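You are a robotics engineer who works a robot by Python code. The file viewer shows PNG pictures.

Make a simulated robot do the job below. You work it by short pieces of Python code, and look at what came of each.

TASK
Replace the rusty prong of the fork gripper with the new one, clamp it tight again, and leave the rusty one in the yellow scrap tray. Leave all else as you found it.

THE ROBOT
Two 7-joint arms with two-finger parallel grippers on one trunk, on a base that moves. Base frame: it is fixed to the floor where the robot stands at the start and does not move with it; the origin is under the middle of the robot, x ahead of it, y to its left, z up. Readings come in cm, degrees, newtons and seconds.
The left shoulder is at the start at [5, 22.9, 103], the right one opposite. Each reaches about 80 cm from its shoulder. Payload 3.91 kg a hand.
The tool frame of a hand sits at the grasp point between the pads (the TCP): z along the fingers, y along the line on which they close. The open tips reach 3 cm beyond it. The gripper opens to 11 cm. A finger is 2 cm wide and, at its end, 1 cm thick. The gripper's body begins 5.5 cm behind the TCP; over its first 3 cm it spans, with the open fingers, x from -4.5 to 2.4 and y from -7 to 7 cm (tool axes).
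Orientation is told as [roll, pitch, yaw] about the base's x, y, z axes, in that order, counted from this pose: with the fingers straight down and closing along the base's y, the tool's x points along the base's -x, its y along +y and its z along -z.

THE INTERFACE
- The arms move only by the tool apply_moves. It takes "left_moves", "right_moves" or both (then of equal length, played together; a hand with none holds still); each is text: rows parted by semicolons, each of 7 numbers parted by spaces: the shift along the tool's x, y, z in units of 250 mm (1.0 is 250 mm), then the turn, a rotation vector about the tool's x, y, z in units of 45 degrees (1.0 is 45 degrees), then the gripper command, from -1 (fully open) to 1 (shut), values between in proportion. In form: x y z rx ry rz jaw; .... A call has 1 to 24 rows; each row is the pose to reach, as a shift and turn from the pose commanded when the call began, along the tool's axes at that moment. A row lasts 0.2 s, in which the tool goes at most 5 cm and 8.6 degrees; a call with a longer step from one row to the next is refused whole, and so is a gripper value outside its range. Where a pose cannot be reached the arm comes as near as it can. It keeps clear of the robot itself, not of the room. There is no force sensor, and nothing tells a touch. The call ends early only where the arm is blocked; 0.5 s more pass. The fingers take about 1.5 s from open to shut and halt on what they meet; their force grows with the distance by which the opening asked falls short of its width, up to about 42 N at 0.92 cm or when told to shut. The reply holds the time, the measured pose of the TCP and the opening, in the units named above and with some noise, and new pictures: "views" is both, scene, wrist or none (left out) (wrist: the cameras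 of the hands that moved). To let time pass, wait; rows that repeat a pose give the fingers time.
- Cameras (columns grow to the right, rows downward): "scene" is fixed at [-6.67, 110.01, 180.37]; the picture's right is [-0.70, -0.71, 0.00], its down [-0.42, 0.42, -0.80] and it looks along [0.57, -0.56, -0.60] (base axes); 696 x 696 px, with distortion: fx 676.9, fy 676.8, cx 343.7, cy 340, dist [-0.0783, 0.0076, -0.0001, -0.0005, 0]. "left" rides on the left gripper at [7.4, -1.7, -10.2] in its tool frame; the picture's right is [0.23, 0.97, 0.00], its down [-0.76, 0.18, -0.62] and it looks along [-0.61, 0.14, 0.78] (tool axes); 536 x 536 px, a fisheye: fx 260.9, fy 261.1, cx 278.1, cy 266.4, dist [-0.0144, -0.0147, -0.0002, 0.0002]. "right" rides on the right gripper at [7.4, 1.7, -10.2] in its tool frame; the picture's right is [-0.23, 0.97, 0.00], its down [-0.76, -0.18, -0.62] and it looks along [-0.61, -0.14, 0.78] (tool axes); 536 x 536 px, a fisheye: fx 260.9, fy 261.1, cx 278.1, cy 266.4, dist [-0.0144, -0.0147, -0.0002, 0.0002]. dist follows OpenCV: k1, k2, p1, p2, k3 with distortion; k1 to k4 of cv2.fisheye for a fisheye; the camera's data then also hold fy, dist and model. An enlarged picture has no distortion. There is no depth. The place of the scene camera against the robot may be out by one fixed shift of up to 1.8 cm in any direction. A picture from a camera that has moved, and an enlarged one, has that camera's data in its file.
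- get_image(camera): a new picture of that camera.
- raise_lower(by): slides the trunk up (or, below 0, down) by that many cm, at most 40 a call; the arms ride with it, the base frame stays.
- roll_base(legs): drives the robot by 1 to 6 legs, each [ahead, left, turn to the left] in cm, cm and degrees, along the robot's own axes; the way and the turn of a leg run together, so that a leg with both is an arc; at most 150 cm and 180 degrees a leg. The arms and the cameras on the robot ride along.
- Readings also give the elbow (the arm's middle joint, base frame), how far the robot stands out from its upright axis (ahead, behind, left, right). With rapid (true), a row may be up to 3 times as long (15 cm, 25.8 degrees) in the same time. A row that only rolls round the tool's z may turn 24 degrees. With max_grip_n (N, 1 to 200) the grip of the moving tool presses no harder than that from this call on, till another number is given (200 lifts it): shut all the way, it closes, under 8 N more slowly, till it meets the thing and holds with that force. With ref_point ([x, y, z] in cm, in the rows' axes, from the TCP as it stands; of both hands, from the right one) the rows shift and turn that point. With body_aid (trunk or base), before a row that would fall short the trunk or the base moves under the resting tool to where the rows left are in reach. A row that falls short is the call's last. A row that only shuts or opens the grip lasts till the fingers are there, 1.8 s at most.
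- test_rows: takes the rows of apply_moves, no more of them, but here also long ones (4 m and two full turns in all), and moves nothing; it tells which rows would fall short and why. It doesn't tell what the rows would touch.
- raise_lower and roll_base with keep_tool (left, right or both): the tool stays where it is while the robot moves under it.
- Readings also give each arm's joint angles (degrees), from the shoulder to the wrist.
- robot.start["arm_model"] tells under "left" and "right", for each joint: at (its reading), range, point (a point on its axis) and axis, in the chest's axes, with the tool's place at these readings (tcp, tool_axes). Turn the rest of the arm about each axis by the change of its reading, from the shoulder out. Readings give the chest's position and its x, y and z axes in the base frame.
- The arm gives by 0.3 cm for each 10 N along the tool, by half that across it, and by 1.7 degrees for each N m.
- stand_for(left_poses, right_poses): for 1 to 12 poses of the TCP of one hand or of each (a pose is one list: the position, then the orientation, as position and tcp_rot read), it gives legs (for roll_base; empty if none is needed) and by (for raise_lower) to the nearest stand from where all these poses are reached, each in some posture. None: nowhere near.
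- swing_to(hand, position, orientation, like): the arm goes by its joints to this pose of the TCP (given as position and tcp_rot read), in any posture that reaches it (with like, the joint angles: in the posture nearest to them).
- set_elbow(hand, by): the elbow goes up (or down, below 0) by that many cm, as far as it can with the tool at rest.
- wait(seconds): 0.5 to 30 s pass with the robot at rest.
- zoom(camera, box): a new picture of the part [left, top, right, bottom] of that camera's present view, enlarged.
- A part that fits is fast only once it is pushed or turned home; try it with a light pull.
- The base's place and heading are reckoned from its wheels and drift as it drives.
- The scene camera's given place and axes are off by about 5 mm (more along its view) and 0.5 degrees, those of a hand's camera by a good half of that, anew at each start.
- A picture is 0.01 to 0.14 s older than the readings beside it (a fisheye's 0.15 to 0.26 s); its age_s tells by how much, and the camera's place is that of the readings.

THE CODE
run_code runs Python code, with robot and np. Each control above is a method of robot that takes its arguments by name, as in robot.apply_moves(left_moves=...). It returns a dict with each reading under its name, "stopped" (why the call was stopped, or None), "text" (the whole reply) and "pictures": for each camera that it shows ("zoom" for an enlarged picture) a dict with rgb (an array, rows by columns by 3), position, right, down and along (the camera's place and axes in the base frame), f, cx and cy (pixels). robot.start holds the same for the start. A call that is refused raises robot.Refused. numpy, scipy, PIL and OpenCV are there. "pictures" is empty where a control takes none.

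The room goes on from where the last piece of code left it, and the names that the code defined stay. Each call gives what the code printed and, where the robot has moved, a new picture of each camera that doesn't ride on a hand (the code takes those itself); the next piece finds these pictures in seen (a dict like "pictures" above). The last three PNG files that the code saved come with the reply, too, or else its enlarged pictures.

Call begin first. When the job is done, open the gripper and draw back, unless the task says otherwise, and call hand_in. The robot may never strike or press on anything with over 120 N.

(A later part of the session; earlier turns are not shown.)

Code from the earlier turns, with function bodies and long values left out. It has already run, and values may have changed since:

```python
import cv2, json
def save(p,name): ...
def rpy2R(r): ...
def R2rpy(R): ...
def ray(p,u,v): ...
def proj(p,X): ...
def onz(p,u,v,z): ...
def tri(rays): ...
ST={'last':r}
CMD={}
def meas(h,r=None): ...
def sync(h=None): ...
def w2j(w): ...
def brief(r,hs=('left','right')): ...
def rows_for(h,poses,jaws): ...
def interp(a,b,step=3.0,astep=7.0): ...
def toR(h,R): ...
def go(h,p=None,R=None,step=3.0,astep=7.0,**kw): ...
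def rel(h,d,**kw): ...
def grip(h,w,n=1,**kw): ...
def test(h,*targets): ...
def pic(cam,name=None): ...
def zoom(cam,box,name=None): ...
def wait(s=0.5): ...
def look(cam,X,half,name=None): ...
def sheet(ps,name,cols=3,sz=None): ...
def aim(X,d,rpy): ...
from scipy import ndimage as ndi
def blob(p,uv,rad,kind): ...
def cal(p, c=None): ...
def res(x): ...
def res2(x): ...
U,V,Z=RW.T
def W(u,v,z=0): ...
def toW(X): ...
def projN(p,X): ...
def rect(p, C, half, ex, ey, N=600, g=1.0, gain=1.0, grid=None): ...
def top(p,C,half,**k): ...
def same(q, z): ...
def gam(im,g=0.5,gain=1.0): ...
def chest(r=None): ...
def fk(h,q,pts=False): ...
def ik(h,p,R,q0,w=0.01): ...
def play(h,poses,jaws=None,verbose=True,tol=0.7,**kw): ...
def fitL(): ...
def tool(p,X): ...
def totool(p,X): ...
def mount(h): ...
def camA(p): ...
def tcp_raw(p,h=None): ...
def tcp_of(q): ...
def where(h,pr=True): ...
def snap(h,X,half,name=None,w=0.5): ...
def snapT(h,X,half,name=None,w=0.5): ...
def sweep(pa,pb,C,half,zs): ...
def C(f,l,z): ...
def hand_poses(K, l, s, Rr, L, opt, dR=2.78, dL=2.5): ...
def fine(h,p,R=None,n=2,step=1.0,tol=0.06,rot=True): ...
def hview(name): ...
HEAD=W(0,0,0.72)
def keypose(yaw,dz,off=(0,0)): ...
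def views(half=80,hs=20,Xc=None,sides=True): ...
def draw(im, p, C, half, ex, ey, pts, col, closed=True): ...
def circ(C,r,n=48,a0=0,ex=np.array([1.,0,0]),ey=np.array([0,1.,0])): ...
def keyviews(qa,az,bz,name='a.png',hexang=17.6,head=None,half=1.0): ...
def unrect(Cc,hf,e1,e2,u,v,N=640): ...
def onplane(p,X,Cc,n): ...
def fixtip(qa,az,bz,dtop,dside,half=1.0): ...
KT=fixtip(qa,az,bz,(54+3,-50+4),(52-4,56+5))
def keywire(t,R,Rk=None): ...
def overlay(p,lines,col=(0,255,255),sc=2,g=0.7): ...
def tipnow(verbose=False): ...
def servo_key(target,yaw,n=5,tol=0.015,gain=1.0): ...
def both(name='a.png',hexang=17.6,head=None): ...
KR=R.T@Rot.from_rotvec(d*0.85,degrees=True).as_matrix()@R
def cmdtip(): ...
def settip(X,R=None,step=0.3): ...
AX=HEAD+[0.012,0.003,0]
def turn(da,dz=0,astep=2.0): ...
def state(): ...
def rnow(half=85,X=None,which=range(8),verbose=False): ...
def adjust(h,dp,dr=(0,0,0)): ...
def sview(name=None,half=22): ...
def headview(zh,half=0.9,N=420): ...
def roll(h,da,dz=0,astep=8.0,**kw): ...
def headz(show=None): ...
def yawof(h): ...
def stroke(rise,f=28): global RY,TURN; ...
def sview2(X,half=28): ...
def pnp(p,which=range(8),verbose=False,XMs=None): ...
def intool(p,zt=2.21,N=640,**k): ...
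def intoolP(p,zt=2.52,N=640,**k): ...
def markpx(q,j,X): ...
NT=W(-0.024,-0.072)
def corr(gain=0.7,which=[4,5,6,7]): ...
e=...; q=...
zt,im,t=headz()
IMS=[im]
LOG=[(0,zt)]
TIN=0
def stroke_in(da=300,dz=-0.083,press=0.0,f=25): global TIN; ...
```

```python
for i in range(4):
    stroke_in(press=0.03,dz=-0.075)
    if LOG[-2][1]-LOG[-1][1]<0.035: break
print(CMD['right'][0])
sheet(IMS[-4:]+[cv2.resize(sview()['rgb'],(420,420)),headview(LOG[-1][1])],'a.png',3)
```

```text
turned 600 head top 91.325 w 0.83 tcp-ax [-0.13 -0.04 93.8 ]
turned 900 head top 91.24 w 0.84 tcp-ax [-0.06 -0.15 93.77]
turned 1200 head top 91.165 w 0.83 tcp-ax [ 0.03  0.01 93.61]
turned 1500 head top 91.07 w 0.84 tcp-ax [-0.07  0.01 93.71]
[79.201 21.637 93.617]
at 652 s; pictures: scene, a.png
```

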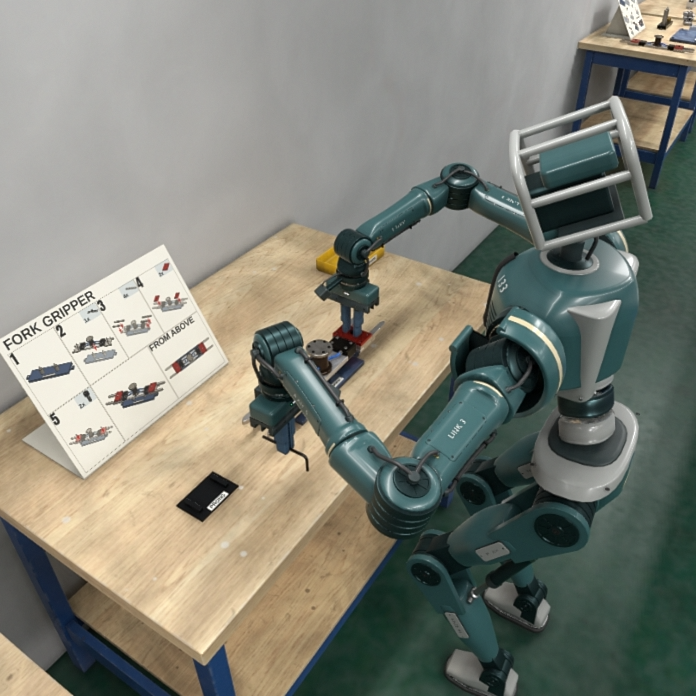

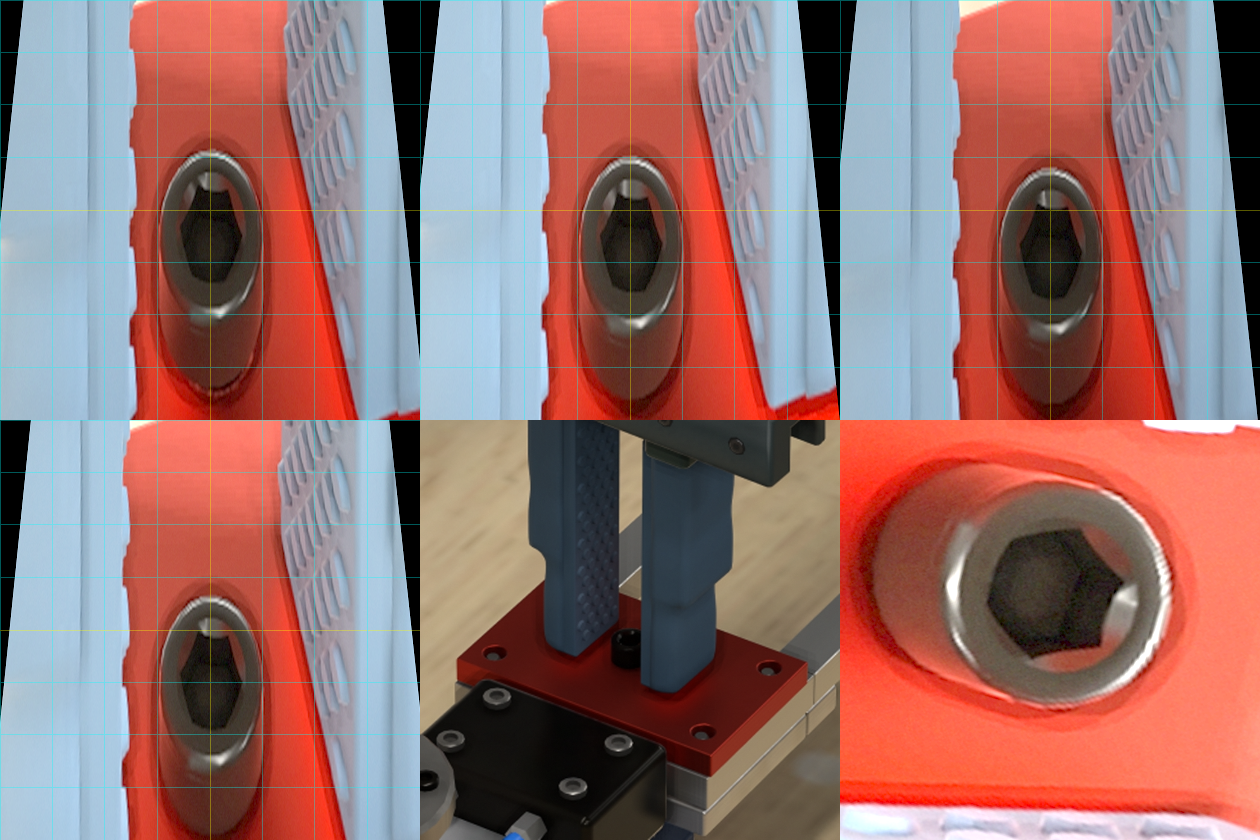

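```python
def hexangle(zh,h='right',p=None):
    if p is None: p=cal(snap(h,[AX[0],AX[1],zh],24,w=0))
    N=360; hf=0.9; raw=rect(p,[AX[0],AX[1],zh],hf,np.array([1.,0,0]),np.array([0,-1.,0]),N=N); sc=N/2/hf
    g=ndi.gaussian_filter(np.log(raw.astype(float).mean(2)+6),1.5); gy,gx=np.gradient(g)
    best=None
    ts=np.linspace(-0.8,0.8,9)
    for ang in np.arange(0,60,1.0):
        pts=[];nr=[]
        for k in range(6):
            a=np.radians(ang+30+60*k); n=np.array([np.cos(a),-np.sin(a)]); tt=np.array([-n[1],n[0]])
            for s in ts: pts.append((0.255*n+s*0.147*tt)*sc); nr.append(n)
        pts=np.array(pts); nr=np.array(nr)
        cx,cy=np.meshgrid(np.arange(-60,61,2)+N/2,np.arange(-60,61,2)+N/2)
        X=np.round(cx[...,None]+pts[:,0]).astype(int); Y=np.round(cy[...,None]+pts[:,1]).astype(int)
        S=np.clip(gx[Y,X]*nr[:,0]+gy[Y,X]*nr[:,1],-0.02,0.08).sum(-1); k=np.unravel_index(np.argmax(S),S.shape)
        if best is None or S[k]>best[0]: best=(S[k],ang,cx[k],cy[k])
    im=gam(raw,0.6,3); c=np.array(best[2:]); a=np.radians(best[1]+60*np.arange(6))
    cv2.polylines(im,[np.round((c+0.294*sc*np.stack([np.cos(a),-np.sin(a)],1))*16).astype(np.int32)],True,(0,255,0),1,cv2.LINE_AA,4)
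    return best[1],im
a0,im=hexangle(91.05); print('hex',a0); HI=[im]
roll('right',130,astep=8.4,verbose=False)
prev=a0
for da in (160,35,35,35,35):
    grip('right',0,max_grip_n=25,verbose=False)
    roll('right',-da,dz=-0.04*da/300,astep=8,verbose=False); wait(); lag=(ST['last']['right_tcp_rot'][2]-yawof('right')+180)%360-180; TIN+=da
    grip('right',1.8,verbose=False); wait()
    a,im=hexangle(91.0); HI.append(im); print('turned',TIN,'hex',a,'slip',(a-(prev-da)+30)%60-30,'lag',round(lag,2)); prev=a
sheet(HI,'a.png',3)
```

```text
hex 51.0
turned 1660 hex 11.0 slip 0.0 lag -0.2
turned 1695 hex 36.0 slip 0.0 lag -0.1
turned 1730 hex 0.0 slip -1.0 lag 0.1
turned 1765 hex 26.0 slip 1.0 lag -0.3
turned 1800 hex 50.0 slip -1.0 lag 0.2
at 679 s; pictures: scene, a.png
```

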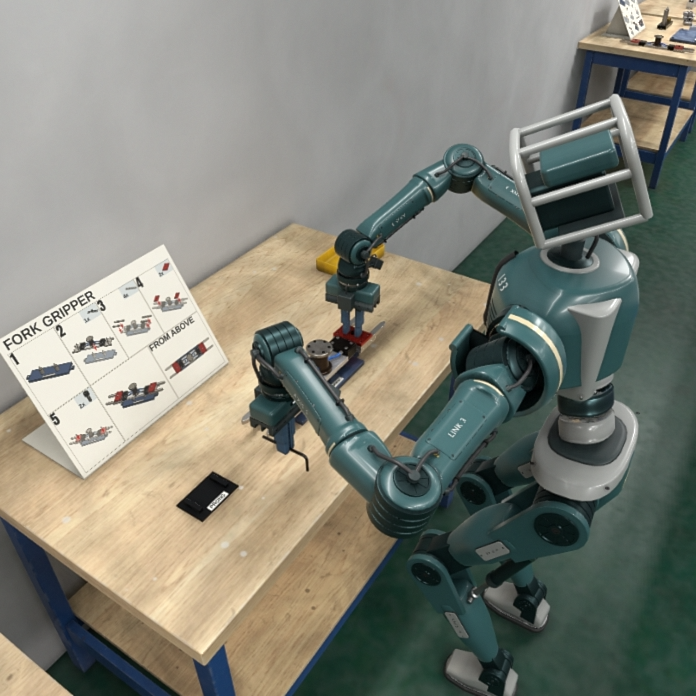

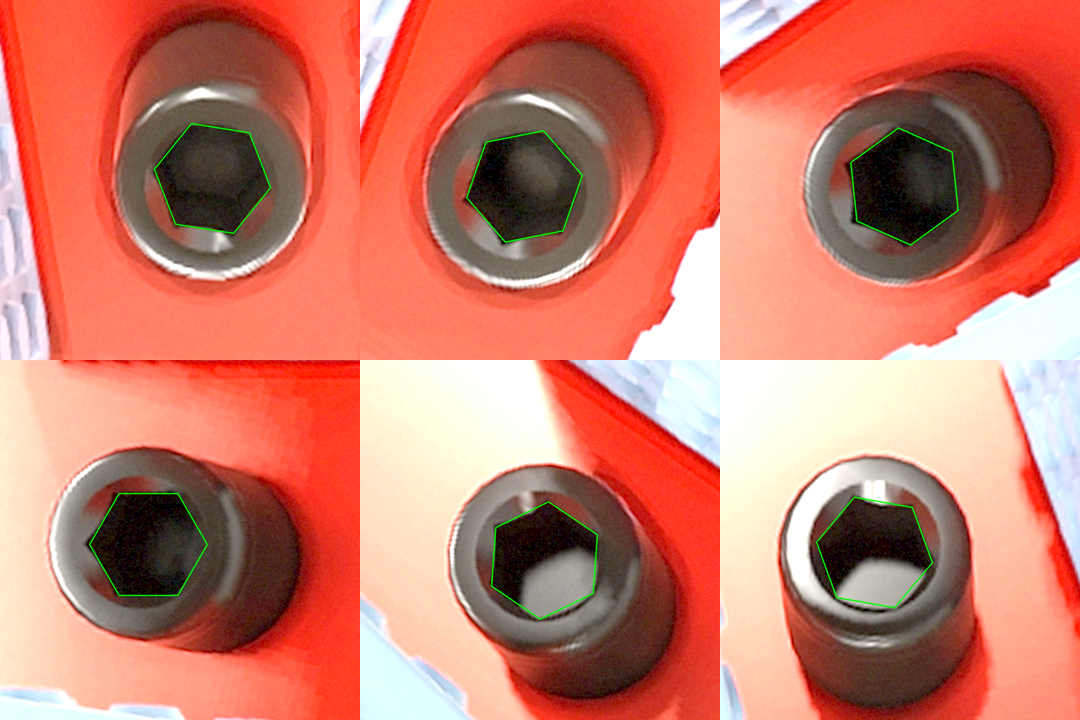

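```python
roll('right',170,astep=8.4,verbose=False); wait(); zt,im,t=headz(); print('head',zt); HI=[]
roll('right',110,astep=8.4,verbose=False)
for i in range(8):
    da=25
    grip('right',0,max_grip_n=25,verbose=False)
    roll('right',-da,astep=5,verbose=False); wait(); lag=(ST['last']['right_tcp_rot'][2]-yawof('right')+180)%360-180; TIN+=da
    grip('right',1.8,verbose=False); wait()
    a,im=hexangle(91.0); HI.append(im); slip=(a-(prev-da)+20)%60-20; print('turned',TIN,'hex',a,'slip',slip,'lag',round(lag,2)); prev=a
    if slip>8: break
sheet(HI,'a.png',4)
```

```text
head 90.995
turned 1825 hex 31.0 slip 6.0 lag -0.2
turned 1850 hex 28.0 slip 22.0 lag -0.1
at 695 s; pictures: scene, a.png
```

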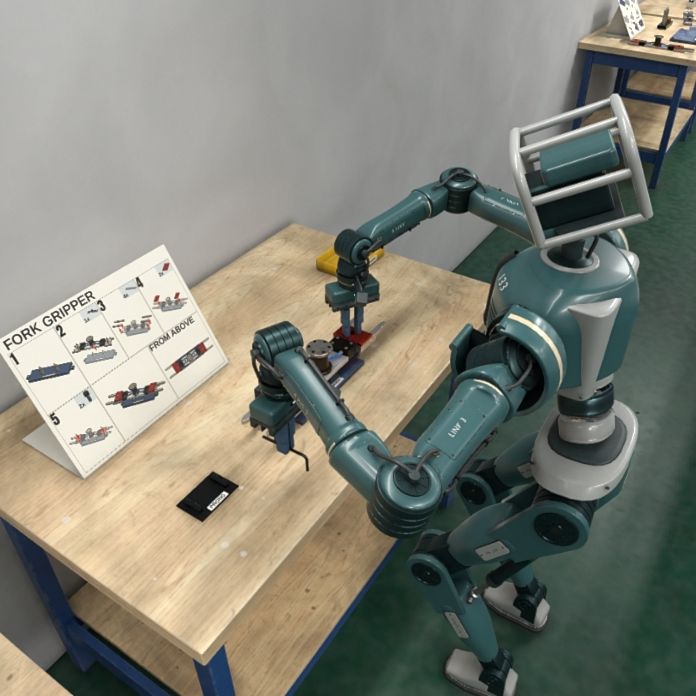

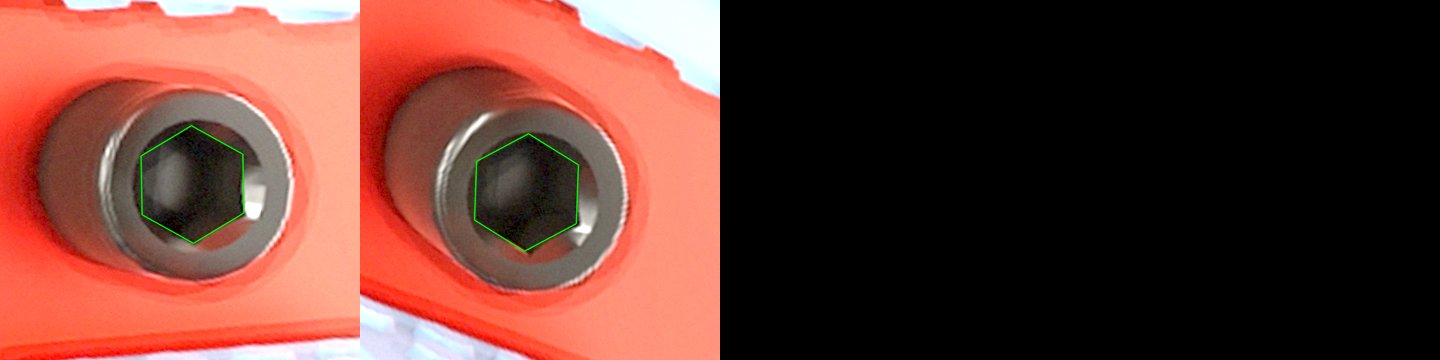

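```python
rel('right',[0,0,6],step=1.5)
go('right',[80,10,104],[20,0,0],astep=8)
pv,Rv=aim(HEAD+[0,0,1]-U*1.5,17.5,[65,0,10])
go('right',pv,Rv,step=2)
YK=28.0
def keypose2(yaw,X):
    R=rpy2R([0,0,yaw])@KR.T; return np.array(X)-R@KT,R
go('left',[64,45,108],[0,0,12],step=3)
p,R=keypose2(YK,AX+[0,0,8]); go('left',p,R,step=3)
p,R=keypose2(YK,AX+[0,0,0.8]); go('left',p,R,step=1.2)
def pnp_side(): return pnp(snap('right',W(0,1.2),60,w=0),which=[0,1,2,3,4,5])
qa,az,qb,bz=both(hexang=YK)
```

```text
right [79.09, 21.68, 99.26] [0.1, -0.1, -19.9] w 1.78 q [104  10 -98  84 -76  86 -75] err [-0.11  0.04 -0.32] [ 0.1 -0.1  0.1]
right [79.99, 10.22, 103.91] [20.0, -0.5, 0.1] w 1.78 q [ 102   42  -88  107  -75   78 -102] err [-0.01  0.22 -0.09] [ 0.  -0.5  0.1]
right [80.61, 5.91, 99.5] [64.9, -0.4, 10.3] w 1.78 q [  68   64  -73  107  -43   51 -157] err [0.14 0.19 0.13] [-0.  -0.4  0.3]
left [64.05, 44.74, 108.1] [0.2, 0.1, 12.0] w 0.38 q [ 135   63 -114  118  115  -96   52] err [ 0.05 -0.26  0.1 ] [ 0.2  0.1 -0. ]
left [83.15, 23.64, 105.16] [0.7, -0.9, 27.9] w 0.38 q [ 118   10 -111   75  119  -84   73] err [0.09 0.04 0.14] [ 0.3 -0.1 -0.1]
left [83.03, 23.75, 97.69] [0.7, -0.9, 27.8] w 0.38 q [ 112   10 -116   79  115  -75   75] err [-0.03  0.15 -0.13] [ 0.3 -0.1 -0.2]
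pnp [0, 1, 3, 4, 5, 6, 7] [-0.117  0.025  0.083 -0.027 -0.009 -0.031] res 0.37
tip - head [0.124 0.137 0.806] key rpy [ 0.18 -0.12 28.02]
at 706 s; pictures: scene, a.png
```

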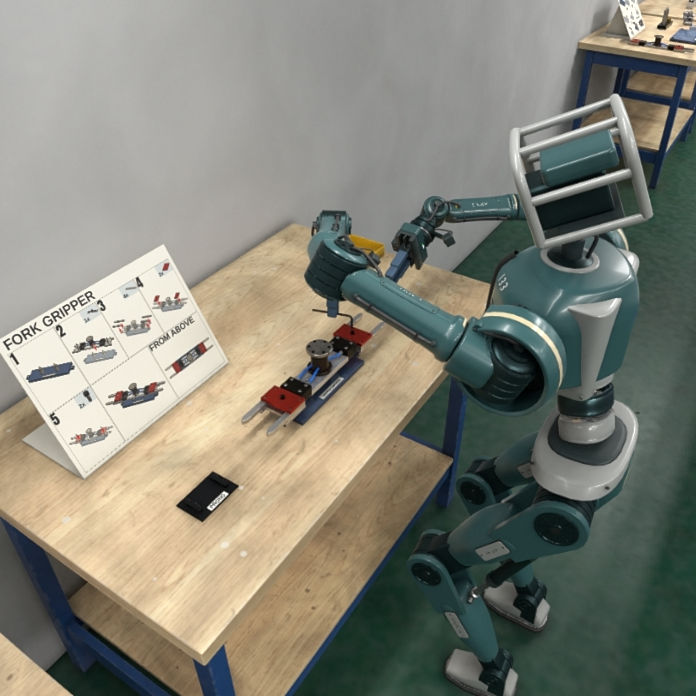

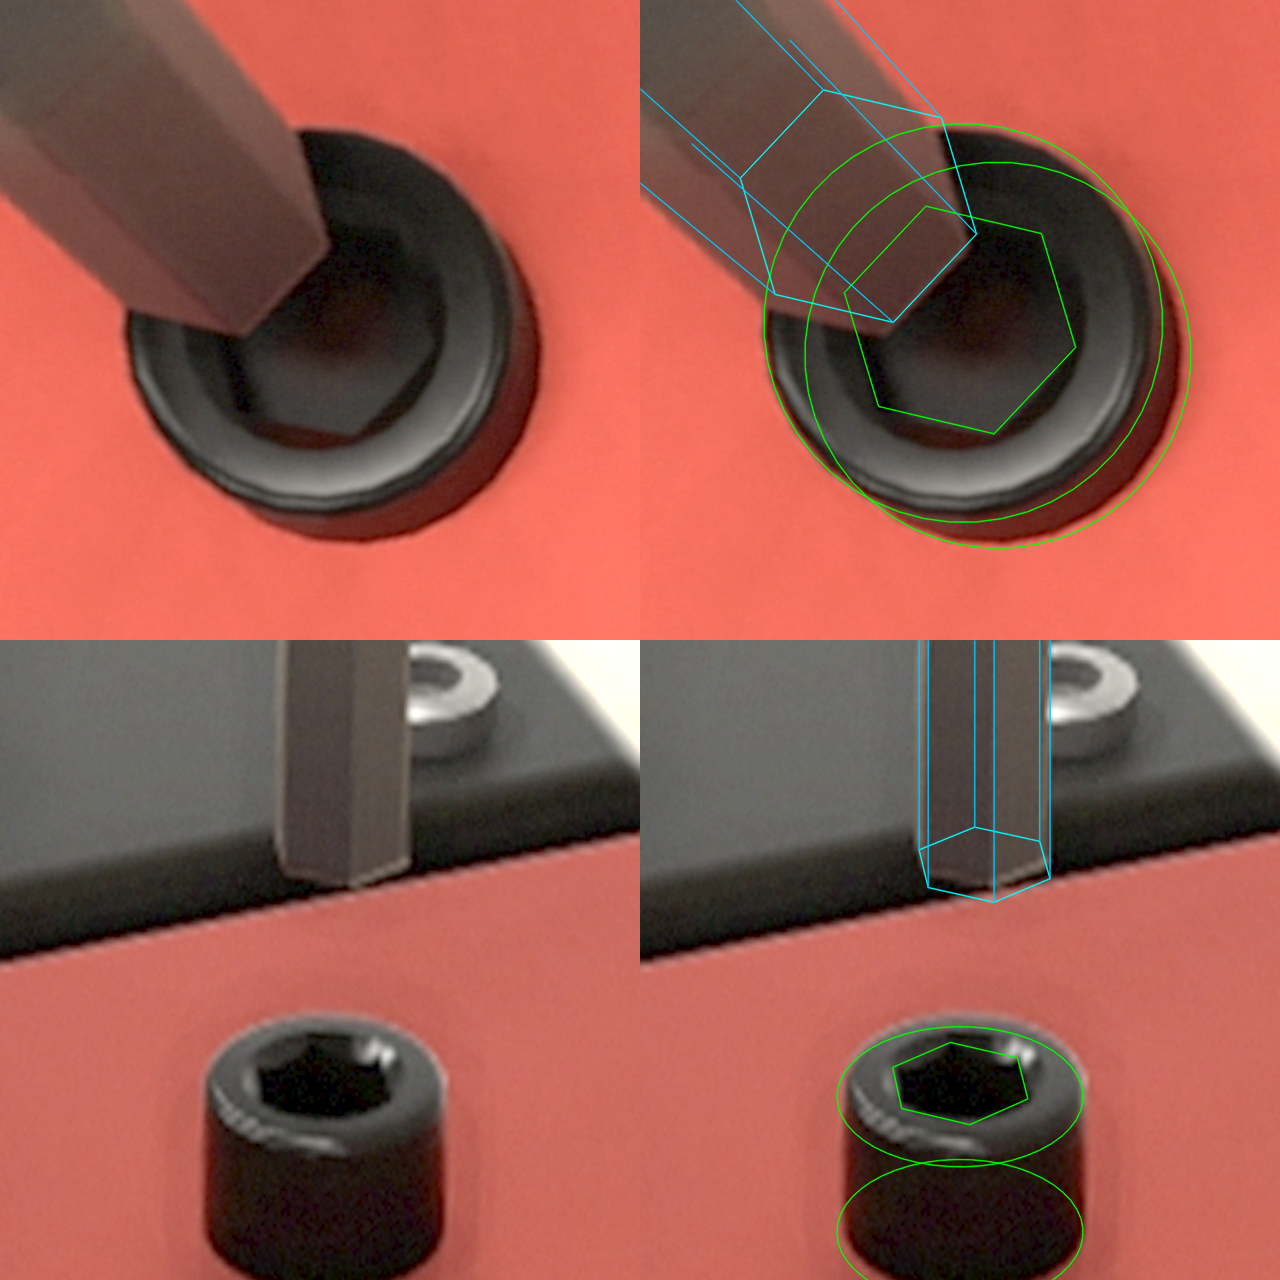

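```python
KT=fixtip(qa,az,bz,(-8,13.5),(-6,-8)); print(KT)
AX=HEAD+[0.003,-0.003,0]
def insert_key(yaw):
    tip,Rk,qa=tipnow(); dR=rpy2R([0,0,yaw])@Rk.T; offs=[tip-cmdtip()]
    settip(AX+[0,0,0.2]-offs[0],dR@CMD['left'][1])
    for i in range(3):
        tip,Rk,qa=tipnow(); offs.append(tip-cmdtip()); print((tip-AX).round(3),offs[-1].round(3),R2rpy(Rk).round(2))
        settip(AX+[0,0,0.12 if i%2 else 0.18]-np.mean(offs,0))
    off=np.mean(offs,0)
    for dz in (0.0,-0.14):
        settip(AX+[0,0,dz]-off,step=0.1); tip,Rk,qa=tipnow(); print(dz,(tip-AX).round(3))
    for i in range(6):
        if tip[2]-AX[2]<-0.095: break
        e=AX-tip; settip(cmdtip()+[e[0]*0.8,e[1]*0.8,-0.01],step=0.1); tip,Rk,qa=tipnow(); print('slide',(tip-AX).round(3),(cmdtip()+off-AX).round(3))
    if tip[2]-AX[2]>=-0.095: print('not in'); return off
    xy=(cmdtip()+off-AX)[:2]*0.4
    for dz in (-0.28,-0.4,-0.48):
        settip(AX+[xy[0],xy[1],dz]-off,step=0.1); tip,Rk,qa=tipnow(); print(dz,(tip-AX).round(3),R2rpy(Rk).round(2))
        if tip[2]-AX[2]-dz>0.15: break
    return off
KOFF=insert_key(YK)
qa,az,qb,bz=both(hexang=YK)
```

```text
tip [0.092 0.142 0.838] [0.008, 0.008]
[4.432 0.049 5.967]
[-0.046 -0.077  0.166] [ 0.066  0.057 -0.027] [-0.1   0.34 28.07]
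[-0.006 -0.036  0.2  ] [0.083 0.059 0.01 ] [-0.1   0.33 28.1 ]
[0.061 0.031 0.178] [0.148 0.114 0.054] [-0.02  0.36 28.09]
0.0 [-0.012 -0.046  0.058]
-0.14 [-0.021 -0.058 -0.059]
slide [-0.036 -0.064 -0.051] [ 0.017  0.047 -0.15 ]
slide [-0.03   0.012 -0.098] [ 0.046  0.098 -0.16 ]
-0.28 [ 0.001 -0.012 -0.106] [ 0.11  0.35 27.99]
pnp [0, 1, 2, 3, 4, 5, 6, 7] [-0.021 -0.011  0.036  0.005  0.05  -0.005] res 0.45
tip - head [ 0.009 -0.023 -0.117] key rpy [ 0.12  0.36 27.98]
at 716 s; pictures: scene, a.png
```

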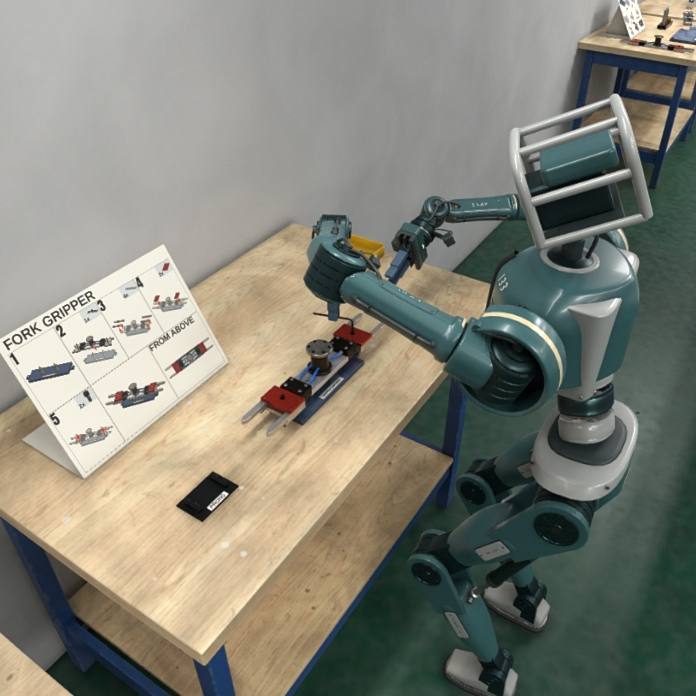

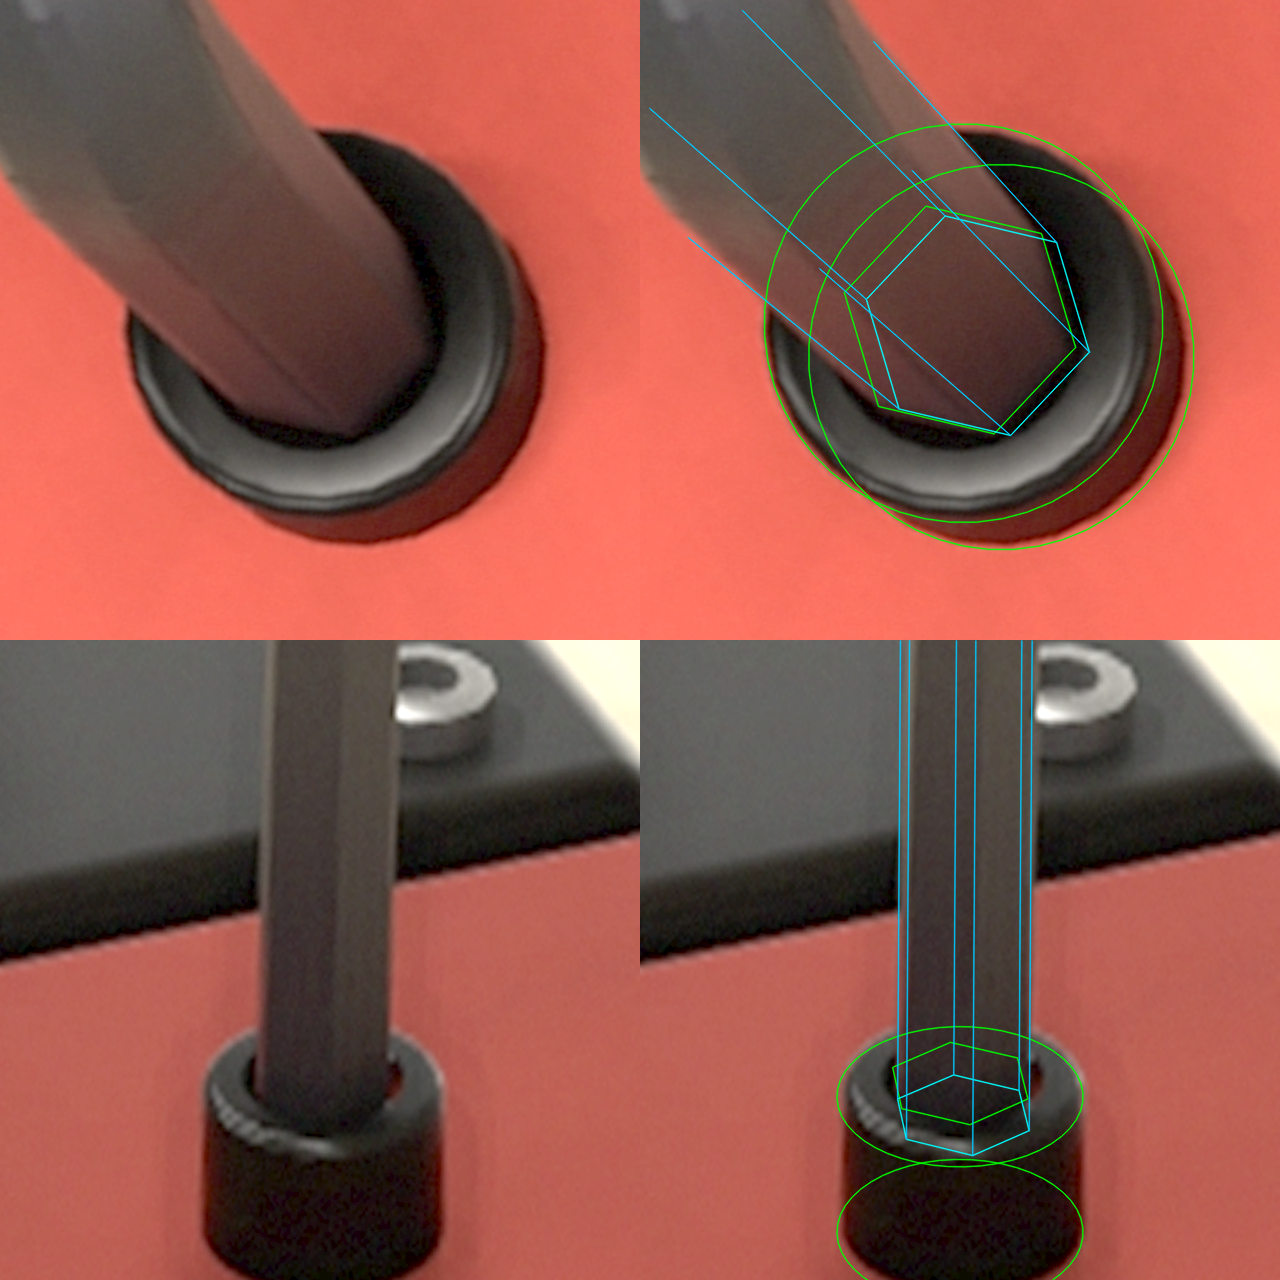

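```python
for da in (1.5,-3,1.5):
    turn(da); state()
    tip,Rk,qa=tipnow()
    if tip[2]-AX[2]<-0.2: break
print((cmdtip()+KOFF-AX).round(3))
```

```text
cmd yaw 29.5 act [-0.07  0.05 29.75] lag -0.27 tip-ax(tool) [ 0.013 -0.045  0.176] tcp-cmd(tool) [-0.08 -0.03 -0.12] w 0.38
cmd yaw 26.5 act [-0.01  0.36 26.81] lag -0.32 tip-ax(tool) [ 0.001 -0.057  0.229] tcp-cmd(tool) [-0.12 -0.04 -0.04] w 0.38
[ 0.018  0.039 -0.28 ]
at 718 s; pictures: scene, 1352_zoom.png, 1356_zoom.png, 1358_zoom.png
```

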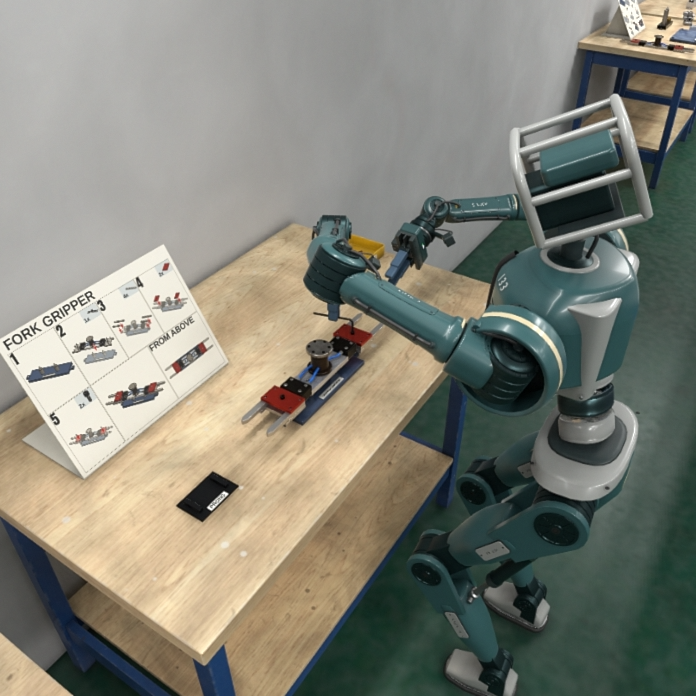

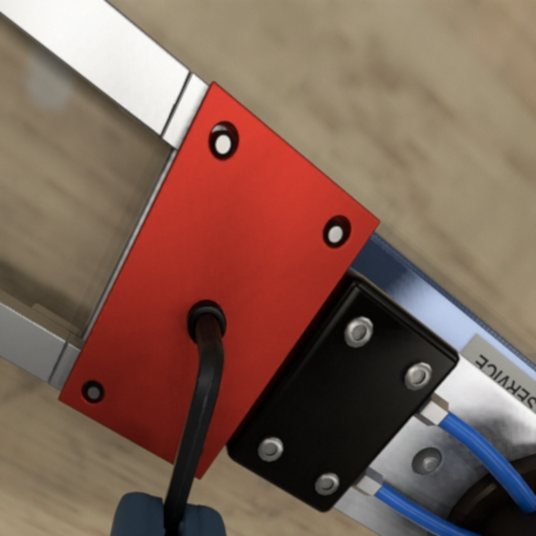

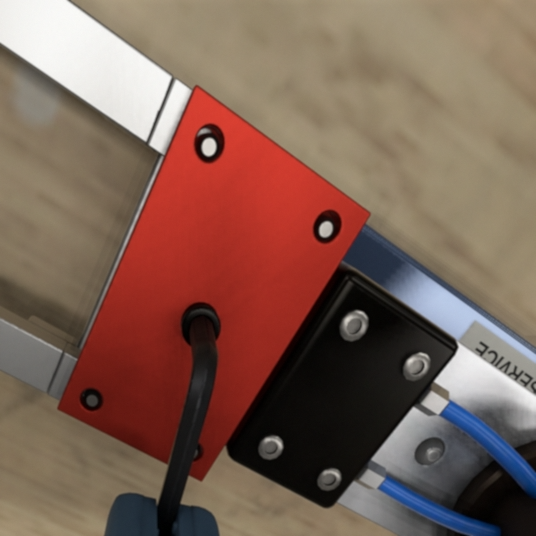

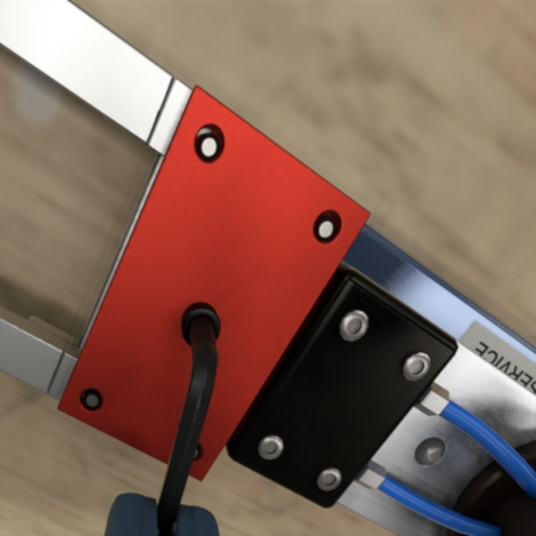

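```python
for dz in (-0.42,-0.52):
    settip(AX+[0.01,0.02,dz]-KOFF,step=0.1); state()
for i in range(8):
    turn(-2); lag=state()
    if abs(lag+0.25)>0.8: break
qa,az,qb,bz=both(hexang=17.6)
```

```text
cmd yaw 26.5 act [-0.09  0.11 26.9 ] lag -0.41 tip-ax(tool) [ 0.006 -0.052  0.356] tcp-cmd(tool) [-0.11 -0.01 -0.07] w 0.38
cmd yaw 26.5 act [-0.13  0.26 26.87] lag -0.38 tip-ax(tool) [ 0.005 -0.048  0.365] tcp-cmd(tool) [-0.13  0.   -0.15] w 0.38
cmd yaw 24.5 act [ 0.04  0.35 24.84] lag -0.35 tip-ax(tool) [ 0.002 -0.049  0.368] tcp-cmd(tool) [-0.14 -0.01 -0.14] w 0.38
cmd yaw 22.5 act [-0.22  0.15 23.07] lag -0.59 tip-ax(tool) [ 0.006 -0.044  0.37 ] tcp-cmd(tool) [-0.12  0.04 -0.16] w 0.38
cmd yaw 20.5 act [-0.01  0.46 21.34] lag -0.86 tip-ax(tool) [ 0.003 -0.039  0.366] tcp-cmd(tool) [-0.15  0.04 -0.14] w 0.38
cmd yaw 18.5 act [-0.39  0.36 19.36] lag -0.87 tip-ax(tool) [ 0.004 -0.034  0.372] tcp-cmd(tool) [-0.14  0.09 -0.14] w 0.38
cmd yaw 16.5 act [-0.37  0.31 17.42] lag -0.94 tip-ax(tool) [ 0.004 -0.033  0.374] tcp-cmd(tool) [-0.13  0.1  -0.14] w 0.38
cmd yaw 14.5 act [-0.33  0.36 15.4 ] lag -0.92 tip-ax(tool) [ 0.003 -0.033  0.371] tcp-cmd(tool) [-0.13  0.1  -0.14] w 0.38
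cmd yaw 12.5 act [-0.17  0.42 13.22] lag -0.73 tip-ax(tool) [ 0.001 -0.027  0.368] tcp-cmd(tool) [-0.14  0.08 -0.14] w 0.38
cmd yaw 10.5 act [-0.47  0.27 11.16] lag -0.68 tip-ax(tool) [ 0.001 -0.026  0.37 ] tcp-cmd(tool) [-0.12  0.11 -0.15] w 0.38
pnp [0, 1, 2, 3, 4, 5, 6, 7] [-0.08   0.039  0.009 -0.004  0.099 -0.395] res 0.34
tip - head [ 0.01  -0.033 -0.37 ] key rpy [-0.47  0.29 11.15]
at 729 s; pictures: scene, a.png
```

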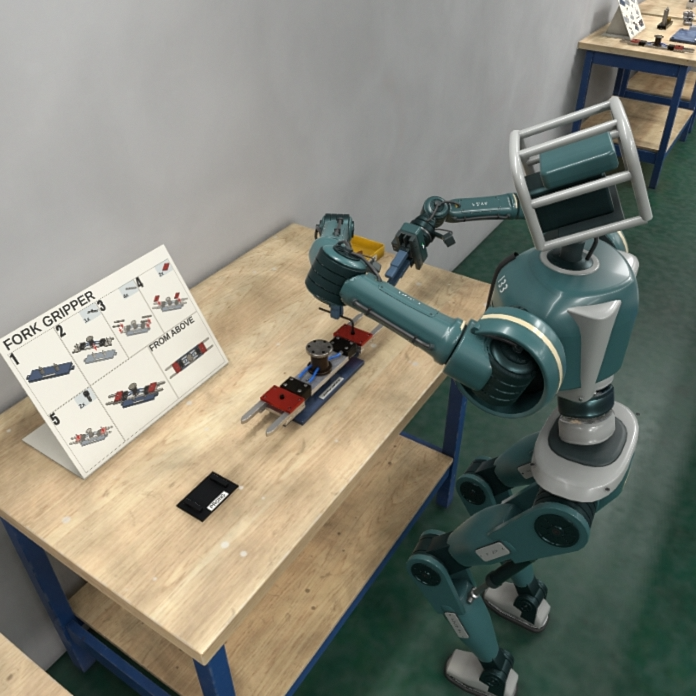

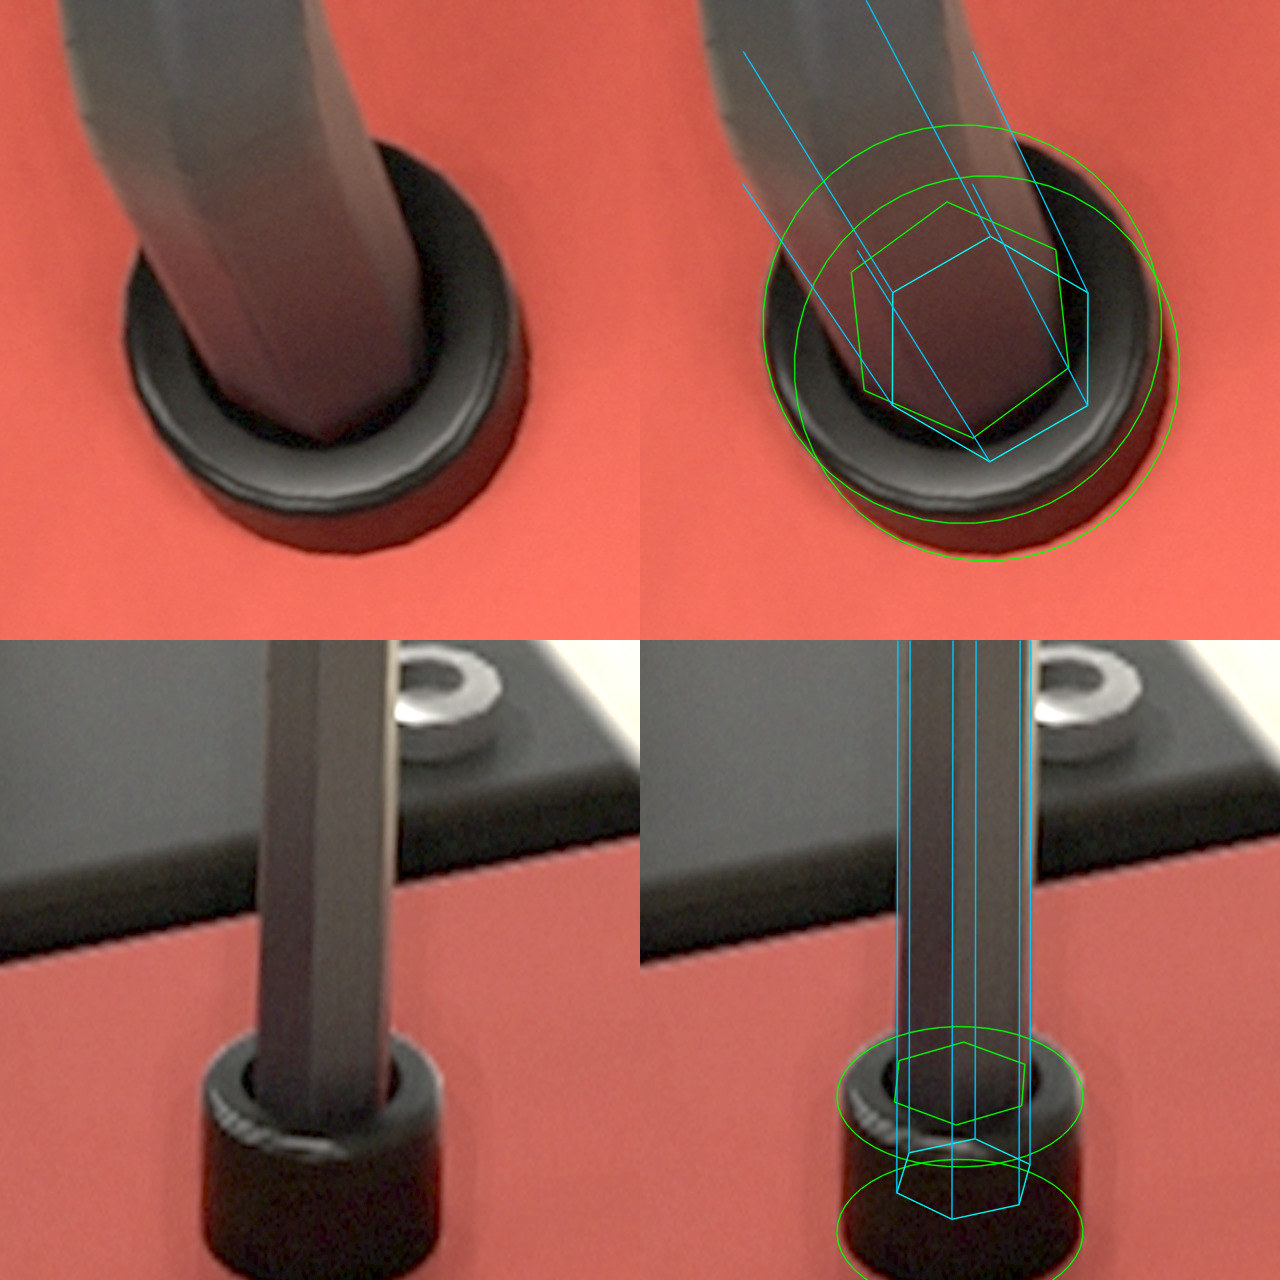

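```python
def state2():
    tip,Rk,qa=tipnow(); t,R=tcp_of(qa); tr,Rr=qa['tcp']; cy=R2rpy(CMD['left'][1])[2]
    l1=cy-R2rpy(Rr)[2]; l2=cy-ST['last']['left_tcp_rot'][2]; l3=cy-R2rpy(R)[2]
    print('cmd %.1f  lag cam %.2f read %.2f marks %.2f'%(R2rpy(CMD['left'][1]@KR)[2],l1,l2,l3),'tip-ax',((tip-AX)@R).round(3),'raw tcp-cmd',((tr-CMD['left'][0])@R).round(2),'w',ST['last']['left_gripper_width'])
    return (l1+l2)/2,((tip-AX)@R)
state2()
for i in range(7):
    turn(-2); lag,e=state2()
    if abs(lag)>0.9 or abs(e[1])>0.2 or ST['last']['left_gripper_width']>0.42: break
qa,az,qb,bz=both(hexang=17.6)
```

```text
cmd 10.5  lag cam -0.30 read -0.12 marks -0.66 tip-ax [ 0.002 -0.031  0.369] raw tcp-cmd [-0.08  0.15 -0.13] w 0.38
cmd 8.5  lag cam -0.14 read -0.02 marks -0.55 tip-ax [-0.    -0.029  0.378] raw tcp-cmd [-0.05 -0.08 -0.12] w 0.38
cmd 6.5  lag cam -0.28 read -0.22 marks -0.80 tip-ax [-0.001 -0.028  0.369] raw tcp-cmd [ 0.03 -0.05 -0.13] w 0.38
cmd 4.5  lag cam -0.27 read -0.12 marks -0.68 tip-ax [ 0.002 -0.029  0.371] raw tcp-cmd [ 0.02  0.06 -0.14] w 0.38
cmd 2.5  lag cam -0.23 read -0.12 marks -0.67 tip-ax [ 0.002 -0.026  0.37 ] raw tcp-cmd [-0.02  0.08 -0.17] w 0.38
cmd 0.5  lag cam -0.14 read 0.18 marks -0.56 tip-ax [-0.    -0.037  0.375] raw tcp-cmd [-0.01  0.02 -0.2 ] w 0.38
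cmd -1.5  lag cam -0.51 read -0.42 marks -1.02 tip-ax [ 0.    -0.042  0.383] raw tcp-cmd [-0.05 -0.12 -0.13] w 0.38
cmd -3.5  lag cam -0.41 read -0.22 marks -0.87 tip-ax [ 0.001 -0.042  0.374] raw tcp-cmd [ 0.08  0.12 -0.06] w 0.38
pnp [0, 1, 2, 3, 4, 5, 6, 7] [-0.068  0.185  0.031 -0.021  0.096 -0.512] res 0.41
tip - head [ 0.004 -0.042 -0.378] key rpy [-0.24  0.13 -2.71]
at 737 s; pictures: scene, a.png
```

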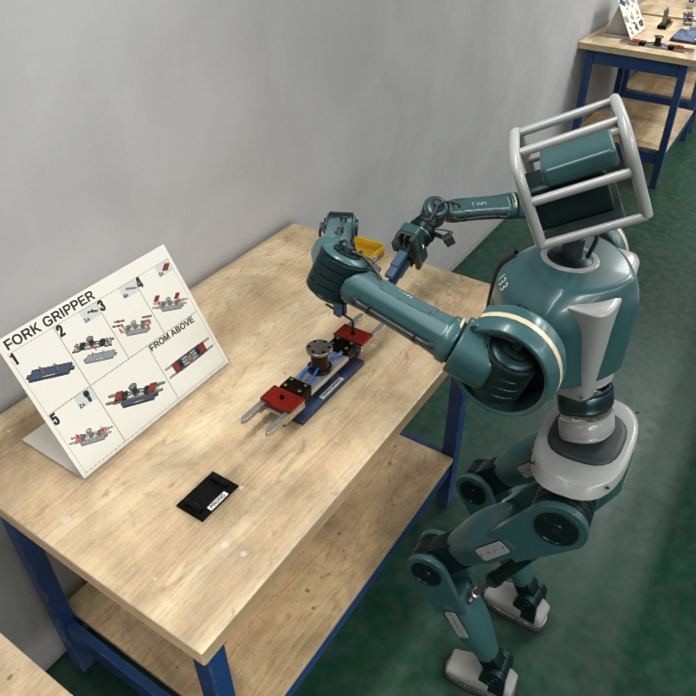

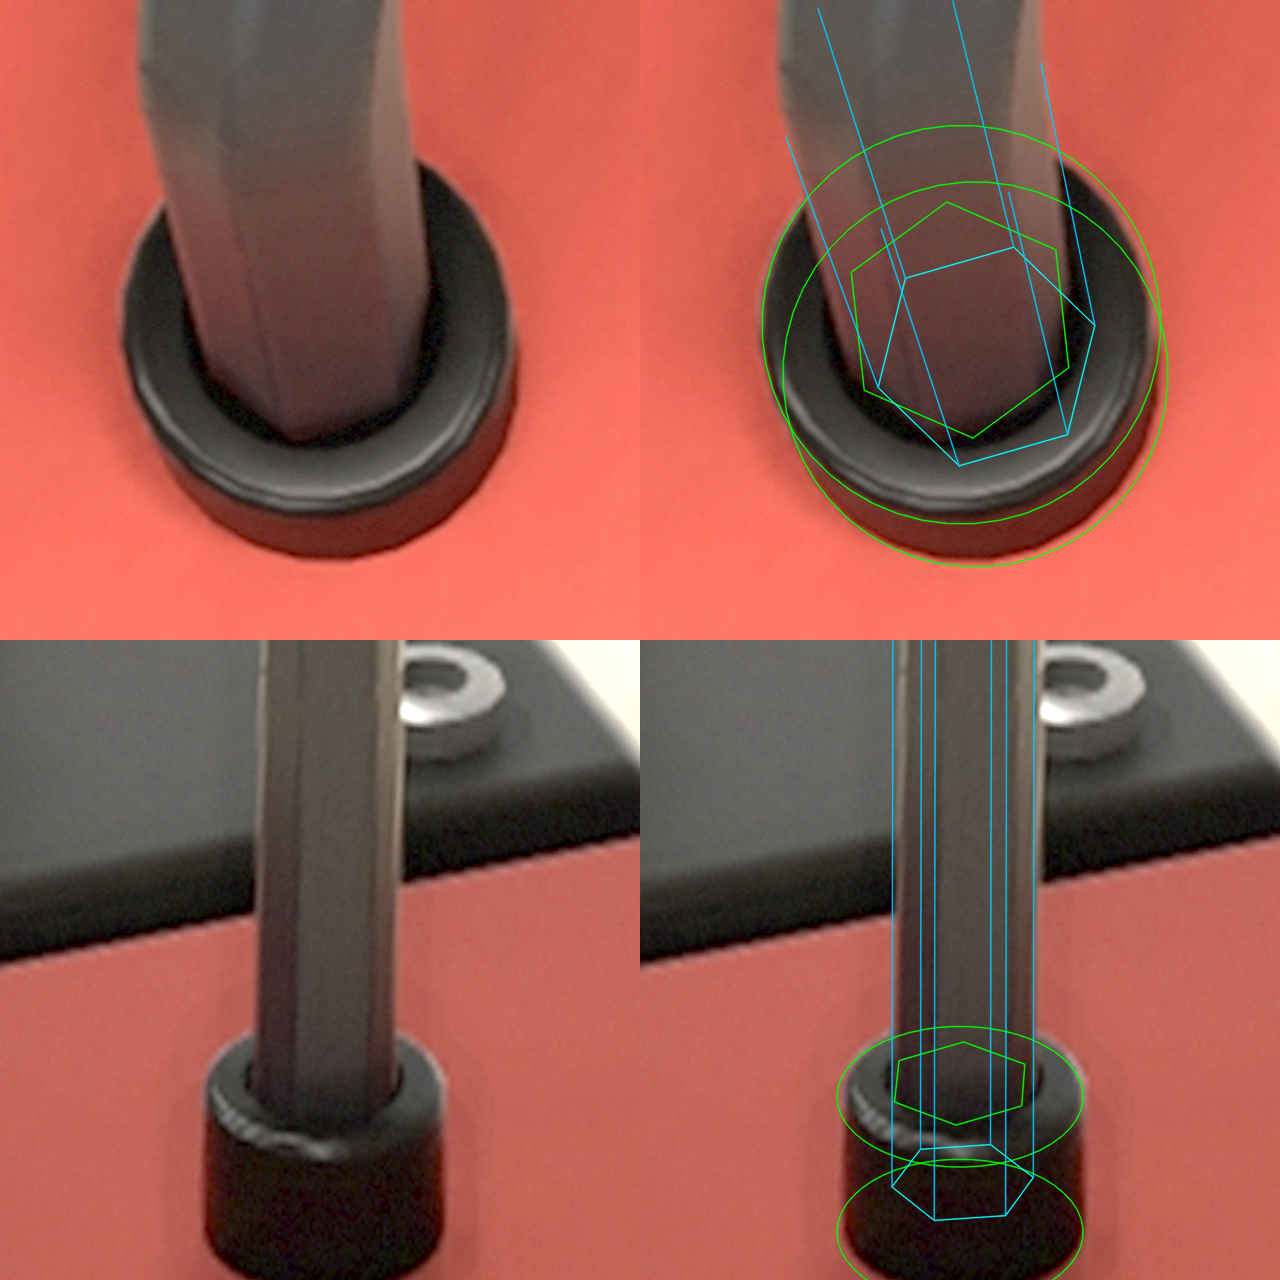

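```python
for i in range(13):
    turn(-3); lag,e=state2()
    if abs(lag)>0.9 or abs(e[1])>0.2 or ST['last']['left_gripper_width']>0.42: break
qa,az,qb,bz=both(hexang=17.6)
```

```text
cmd -6.5  lag cam -0.33 read -0.22 marks -0.83 tip-ax [ 0.003 -0.038  0.376] raw tcp-cmd [-0.01  0.02 -0.19] w 0.38
cmd -9.5  lag cam -0.55 read -0.42 marks -1.06 tip-ax [ 0.002 -0.035  0.372] raw tcp-cmd [ 0.08  0.21 -0.09] w 0.38
cmd -12.5  lag cam -0.31 read -0.22 marks -0.83 tip-ax [ 0.004 -0.025  0.379] raw tcp-cmd [-0.02  0.13 -0.06] w 0.38
cmd -15.5  lag cam -0.20 read -0.12 marks -0.85 tip-ax [ 0.004 -0.013  0.378] raw tcp-cmd [-0.06 -0.05 -0.19] w 0.38
cmd -18.5  lag cam -0.25 read -0.12 marks -0.79 tip-ax [ 0.002 -0.008  0.379] raw tcp-cmd [-0.03 -0.04 -0.21] w 0.38
cmd -21.5  lag cam -0.31 read -0.12 marks -0.86 tip-ax [ 0.003 -0.011  0.365] raw tcp-cmd [-0.06  0.17 -0.22] w 0.38
cmd -24.5  lag cam -0.48 read -0.32 marks -0.95 tip-ax [ 0.002 -0.016  0.385] raw tcp-cmd [ 0.01  0.03 -0.1 ] w 0.38
cmd -27.5  lag cam -0.37 read -0.22 marks -0.79 tip-ax [-0.002 -0.002  0.408] raw tcp-cmd [-0.04 -0.01 -0.04] w 0.38
cmd -30.5  lag cam -0.25 read -0.12 marks -0.80 tip-ax [-0.     0.004  0.397] raw tcp-cmd [ 0.09 -0.04 -0.13] w 0.38
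cmd -33.5  lag cam -0.47 read -0.22 marks -1.00 tip-ax [0.001 0.016 0.398] raw tcp-cmd [ 0.08  0.02 -0.08] w 0.38
cmd -36.5  lag cam -0.29 read -0.32 marks -0.97 tip-ax [0.002 0.013 0.395] raw tcp-cmd [ 0.06  0.02 -0.2 ] w 0.38
cmd -39.5  lag cam -0.54 read -0.32 marks -1.04 tip-ax [0.003 0.005 0.396] raw tcp-cmd [ 0.09  0.1  -0.11] w 0.38
cmd -42.5  lag cam -0.31 read -0.22 marks -0.84 tip-ax [0.003 0.001 0.396] raw tcp-cmd [ 0.02 -0.   -0.16] w 0.38
pnp [0, 1, 2, 3, 4, 5, 6, 7] [ 0.095  0.025  0.061 -0.062  0.249 -0.46 ] res 0.39
tip - head [ 0.004 -0.004 -0.396] key rpy [  0.12   0.07 -41.72]
at 753 s; pictures: scene, a.png
```

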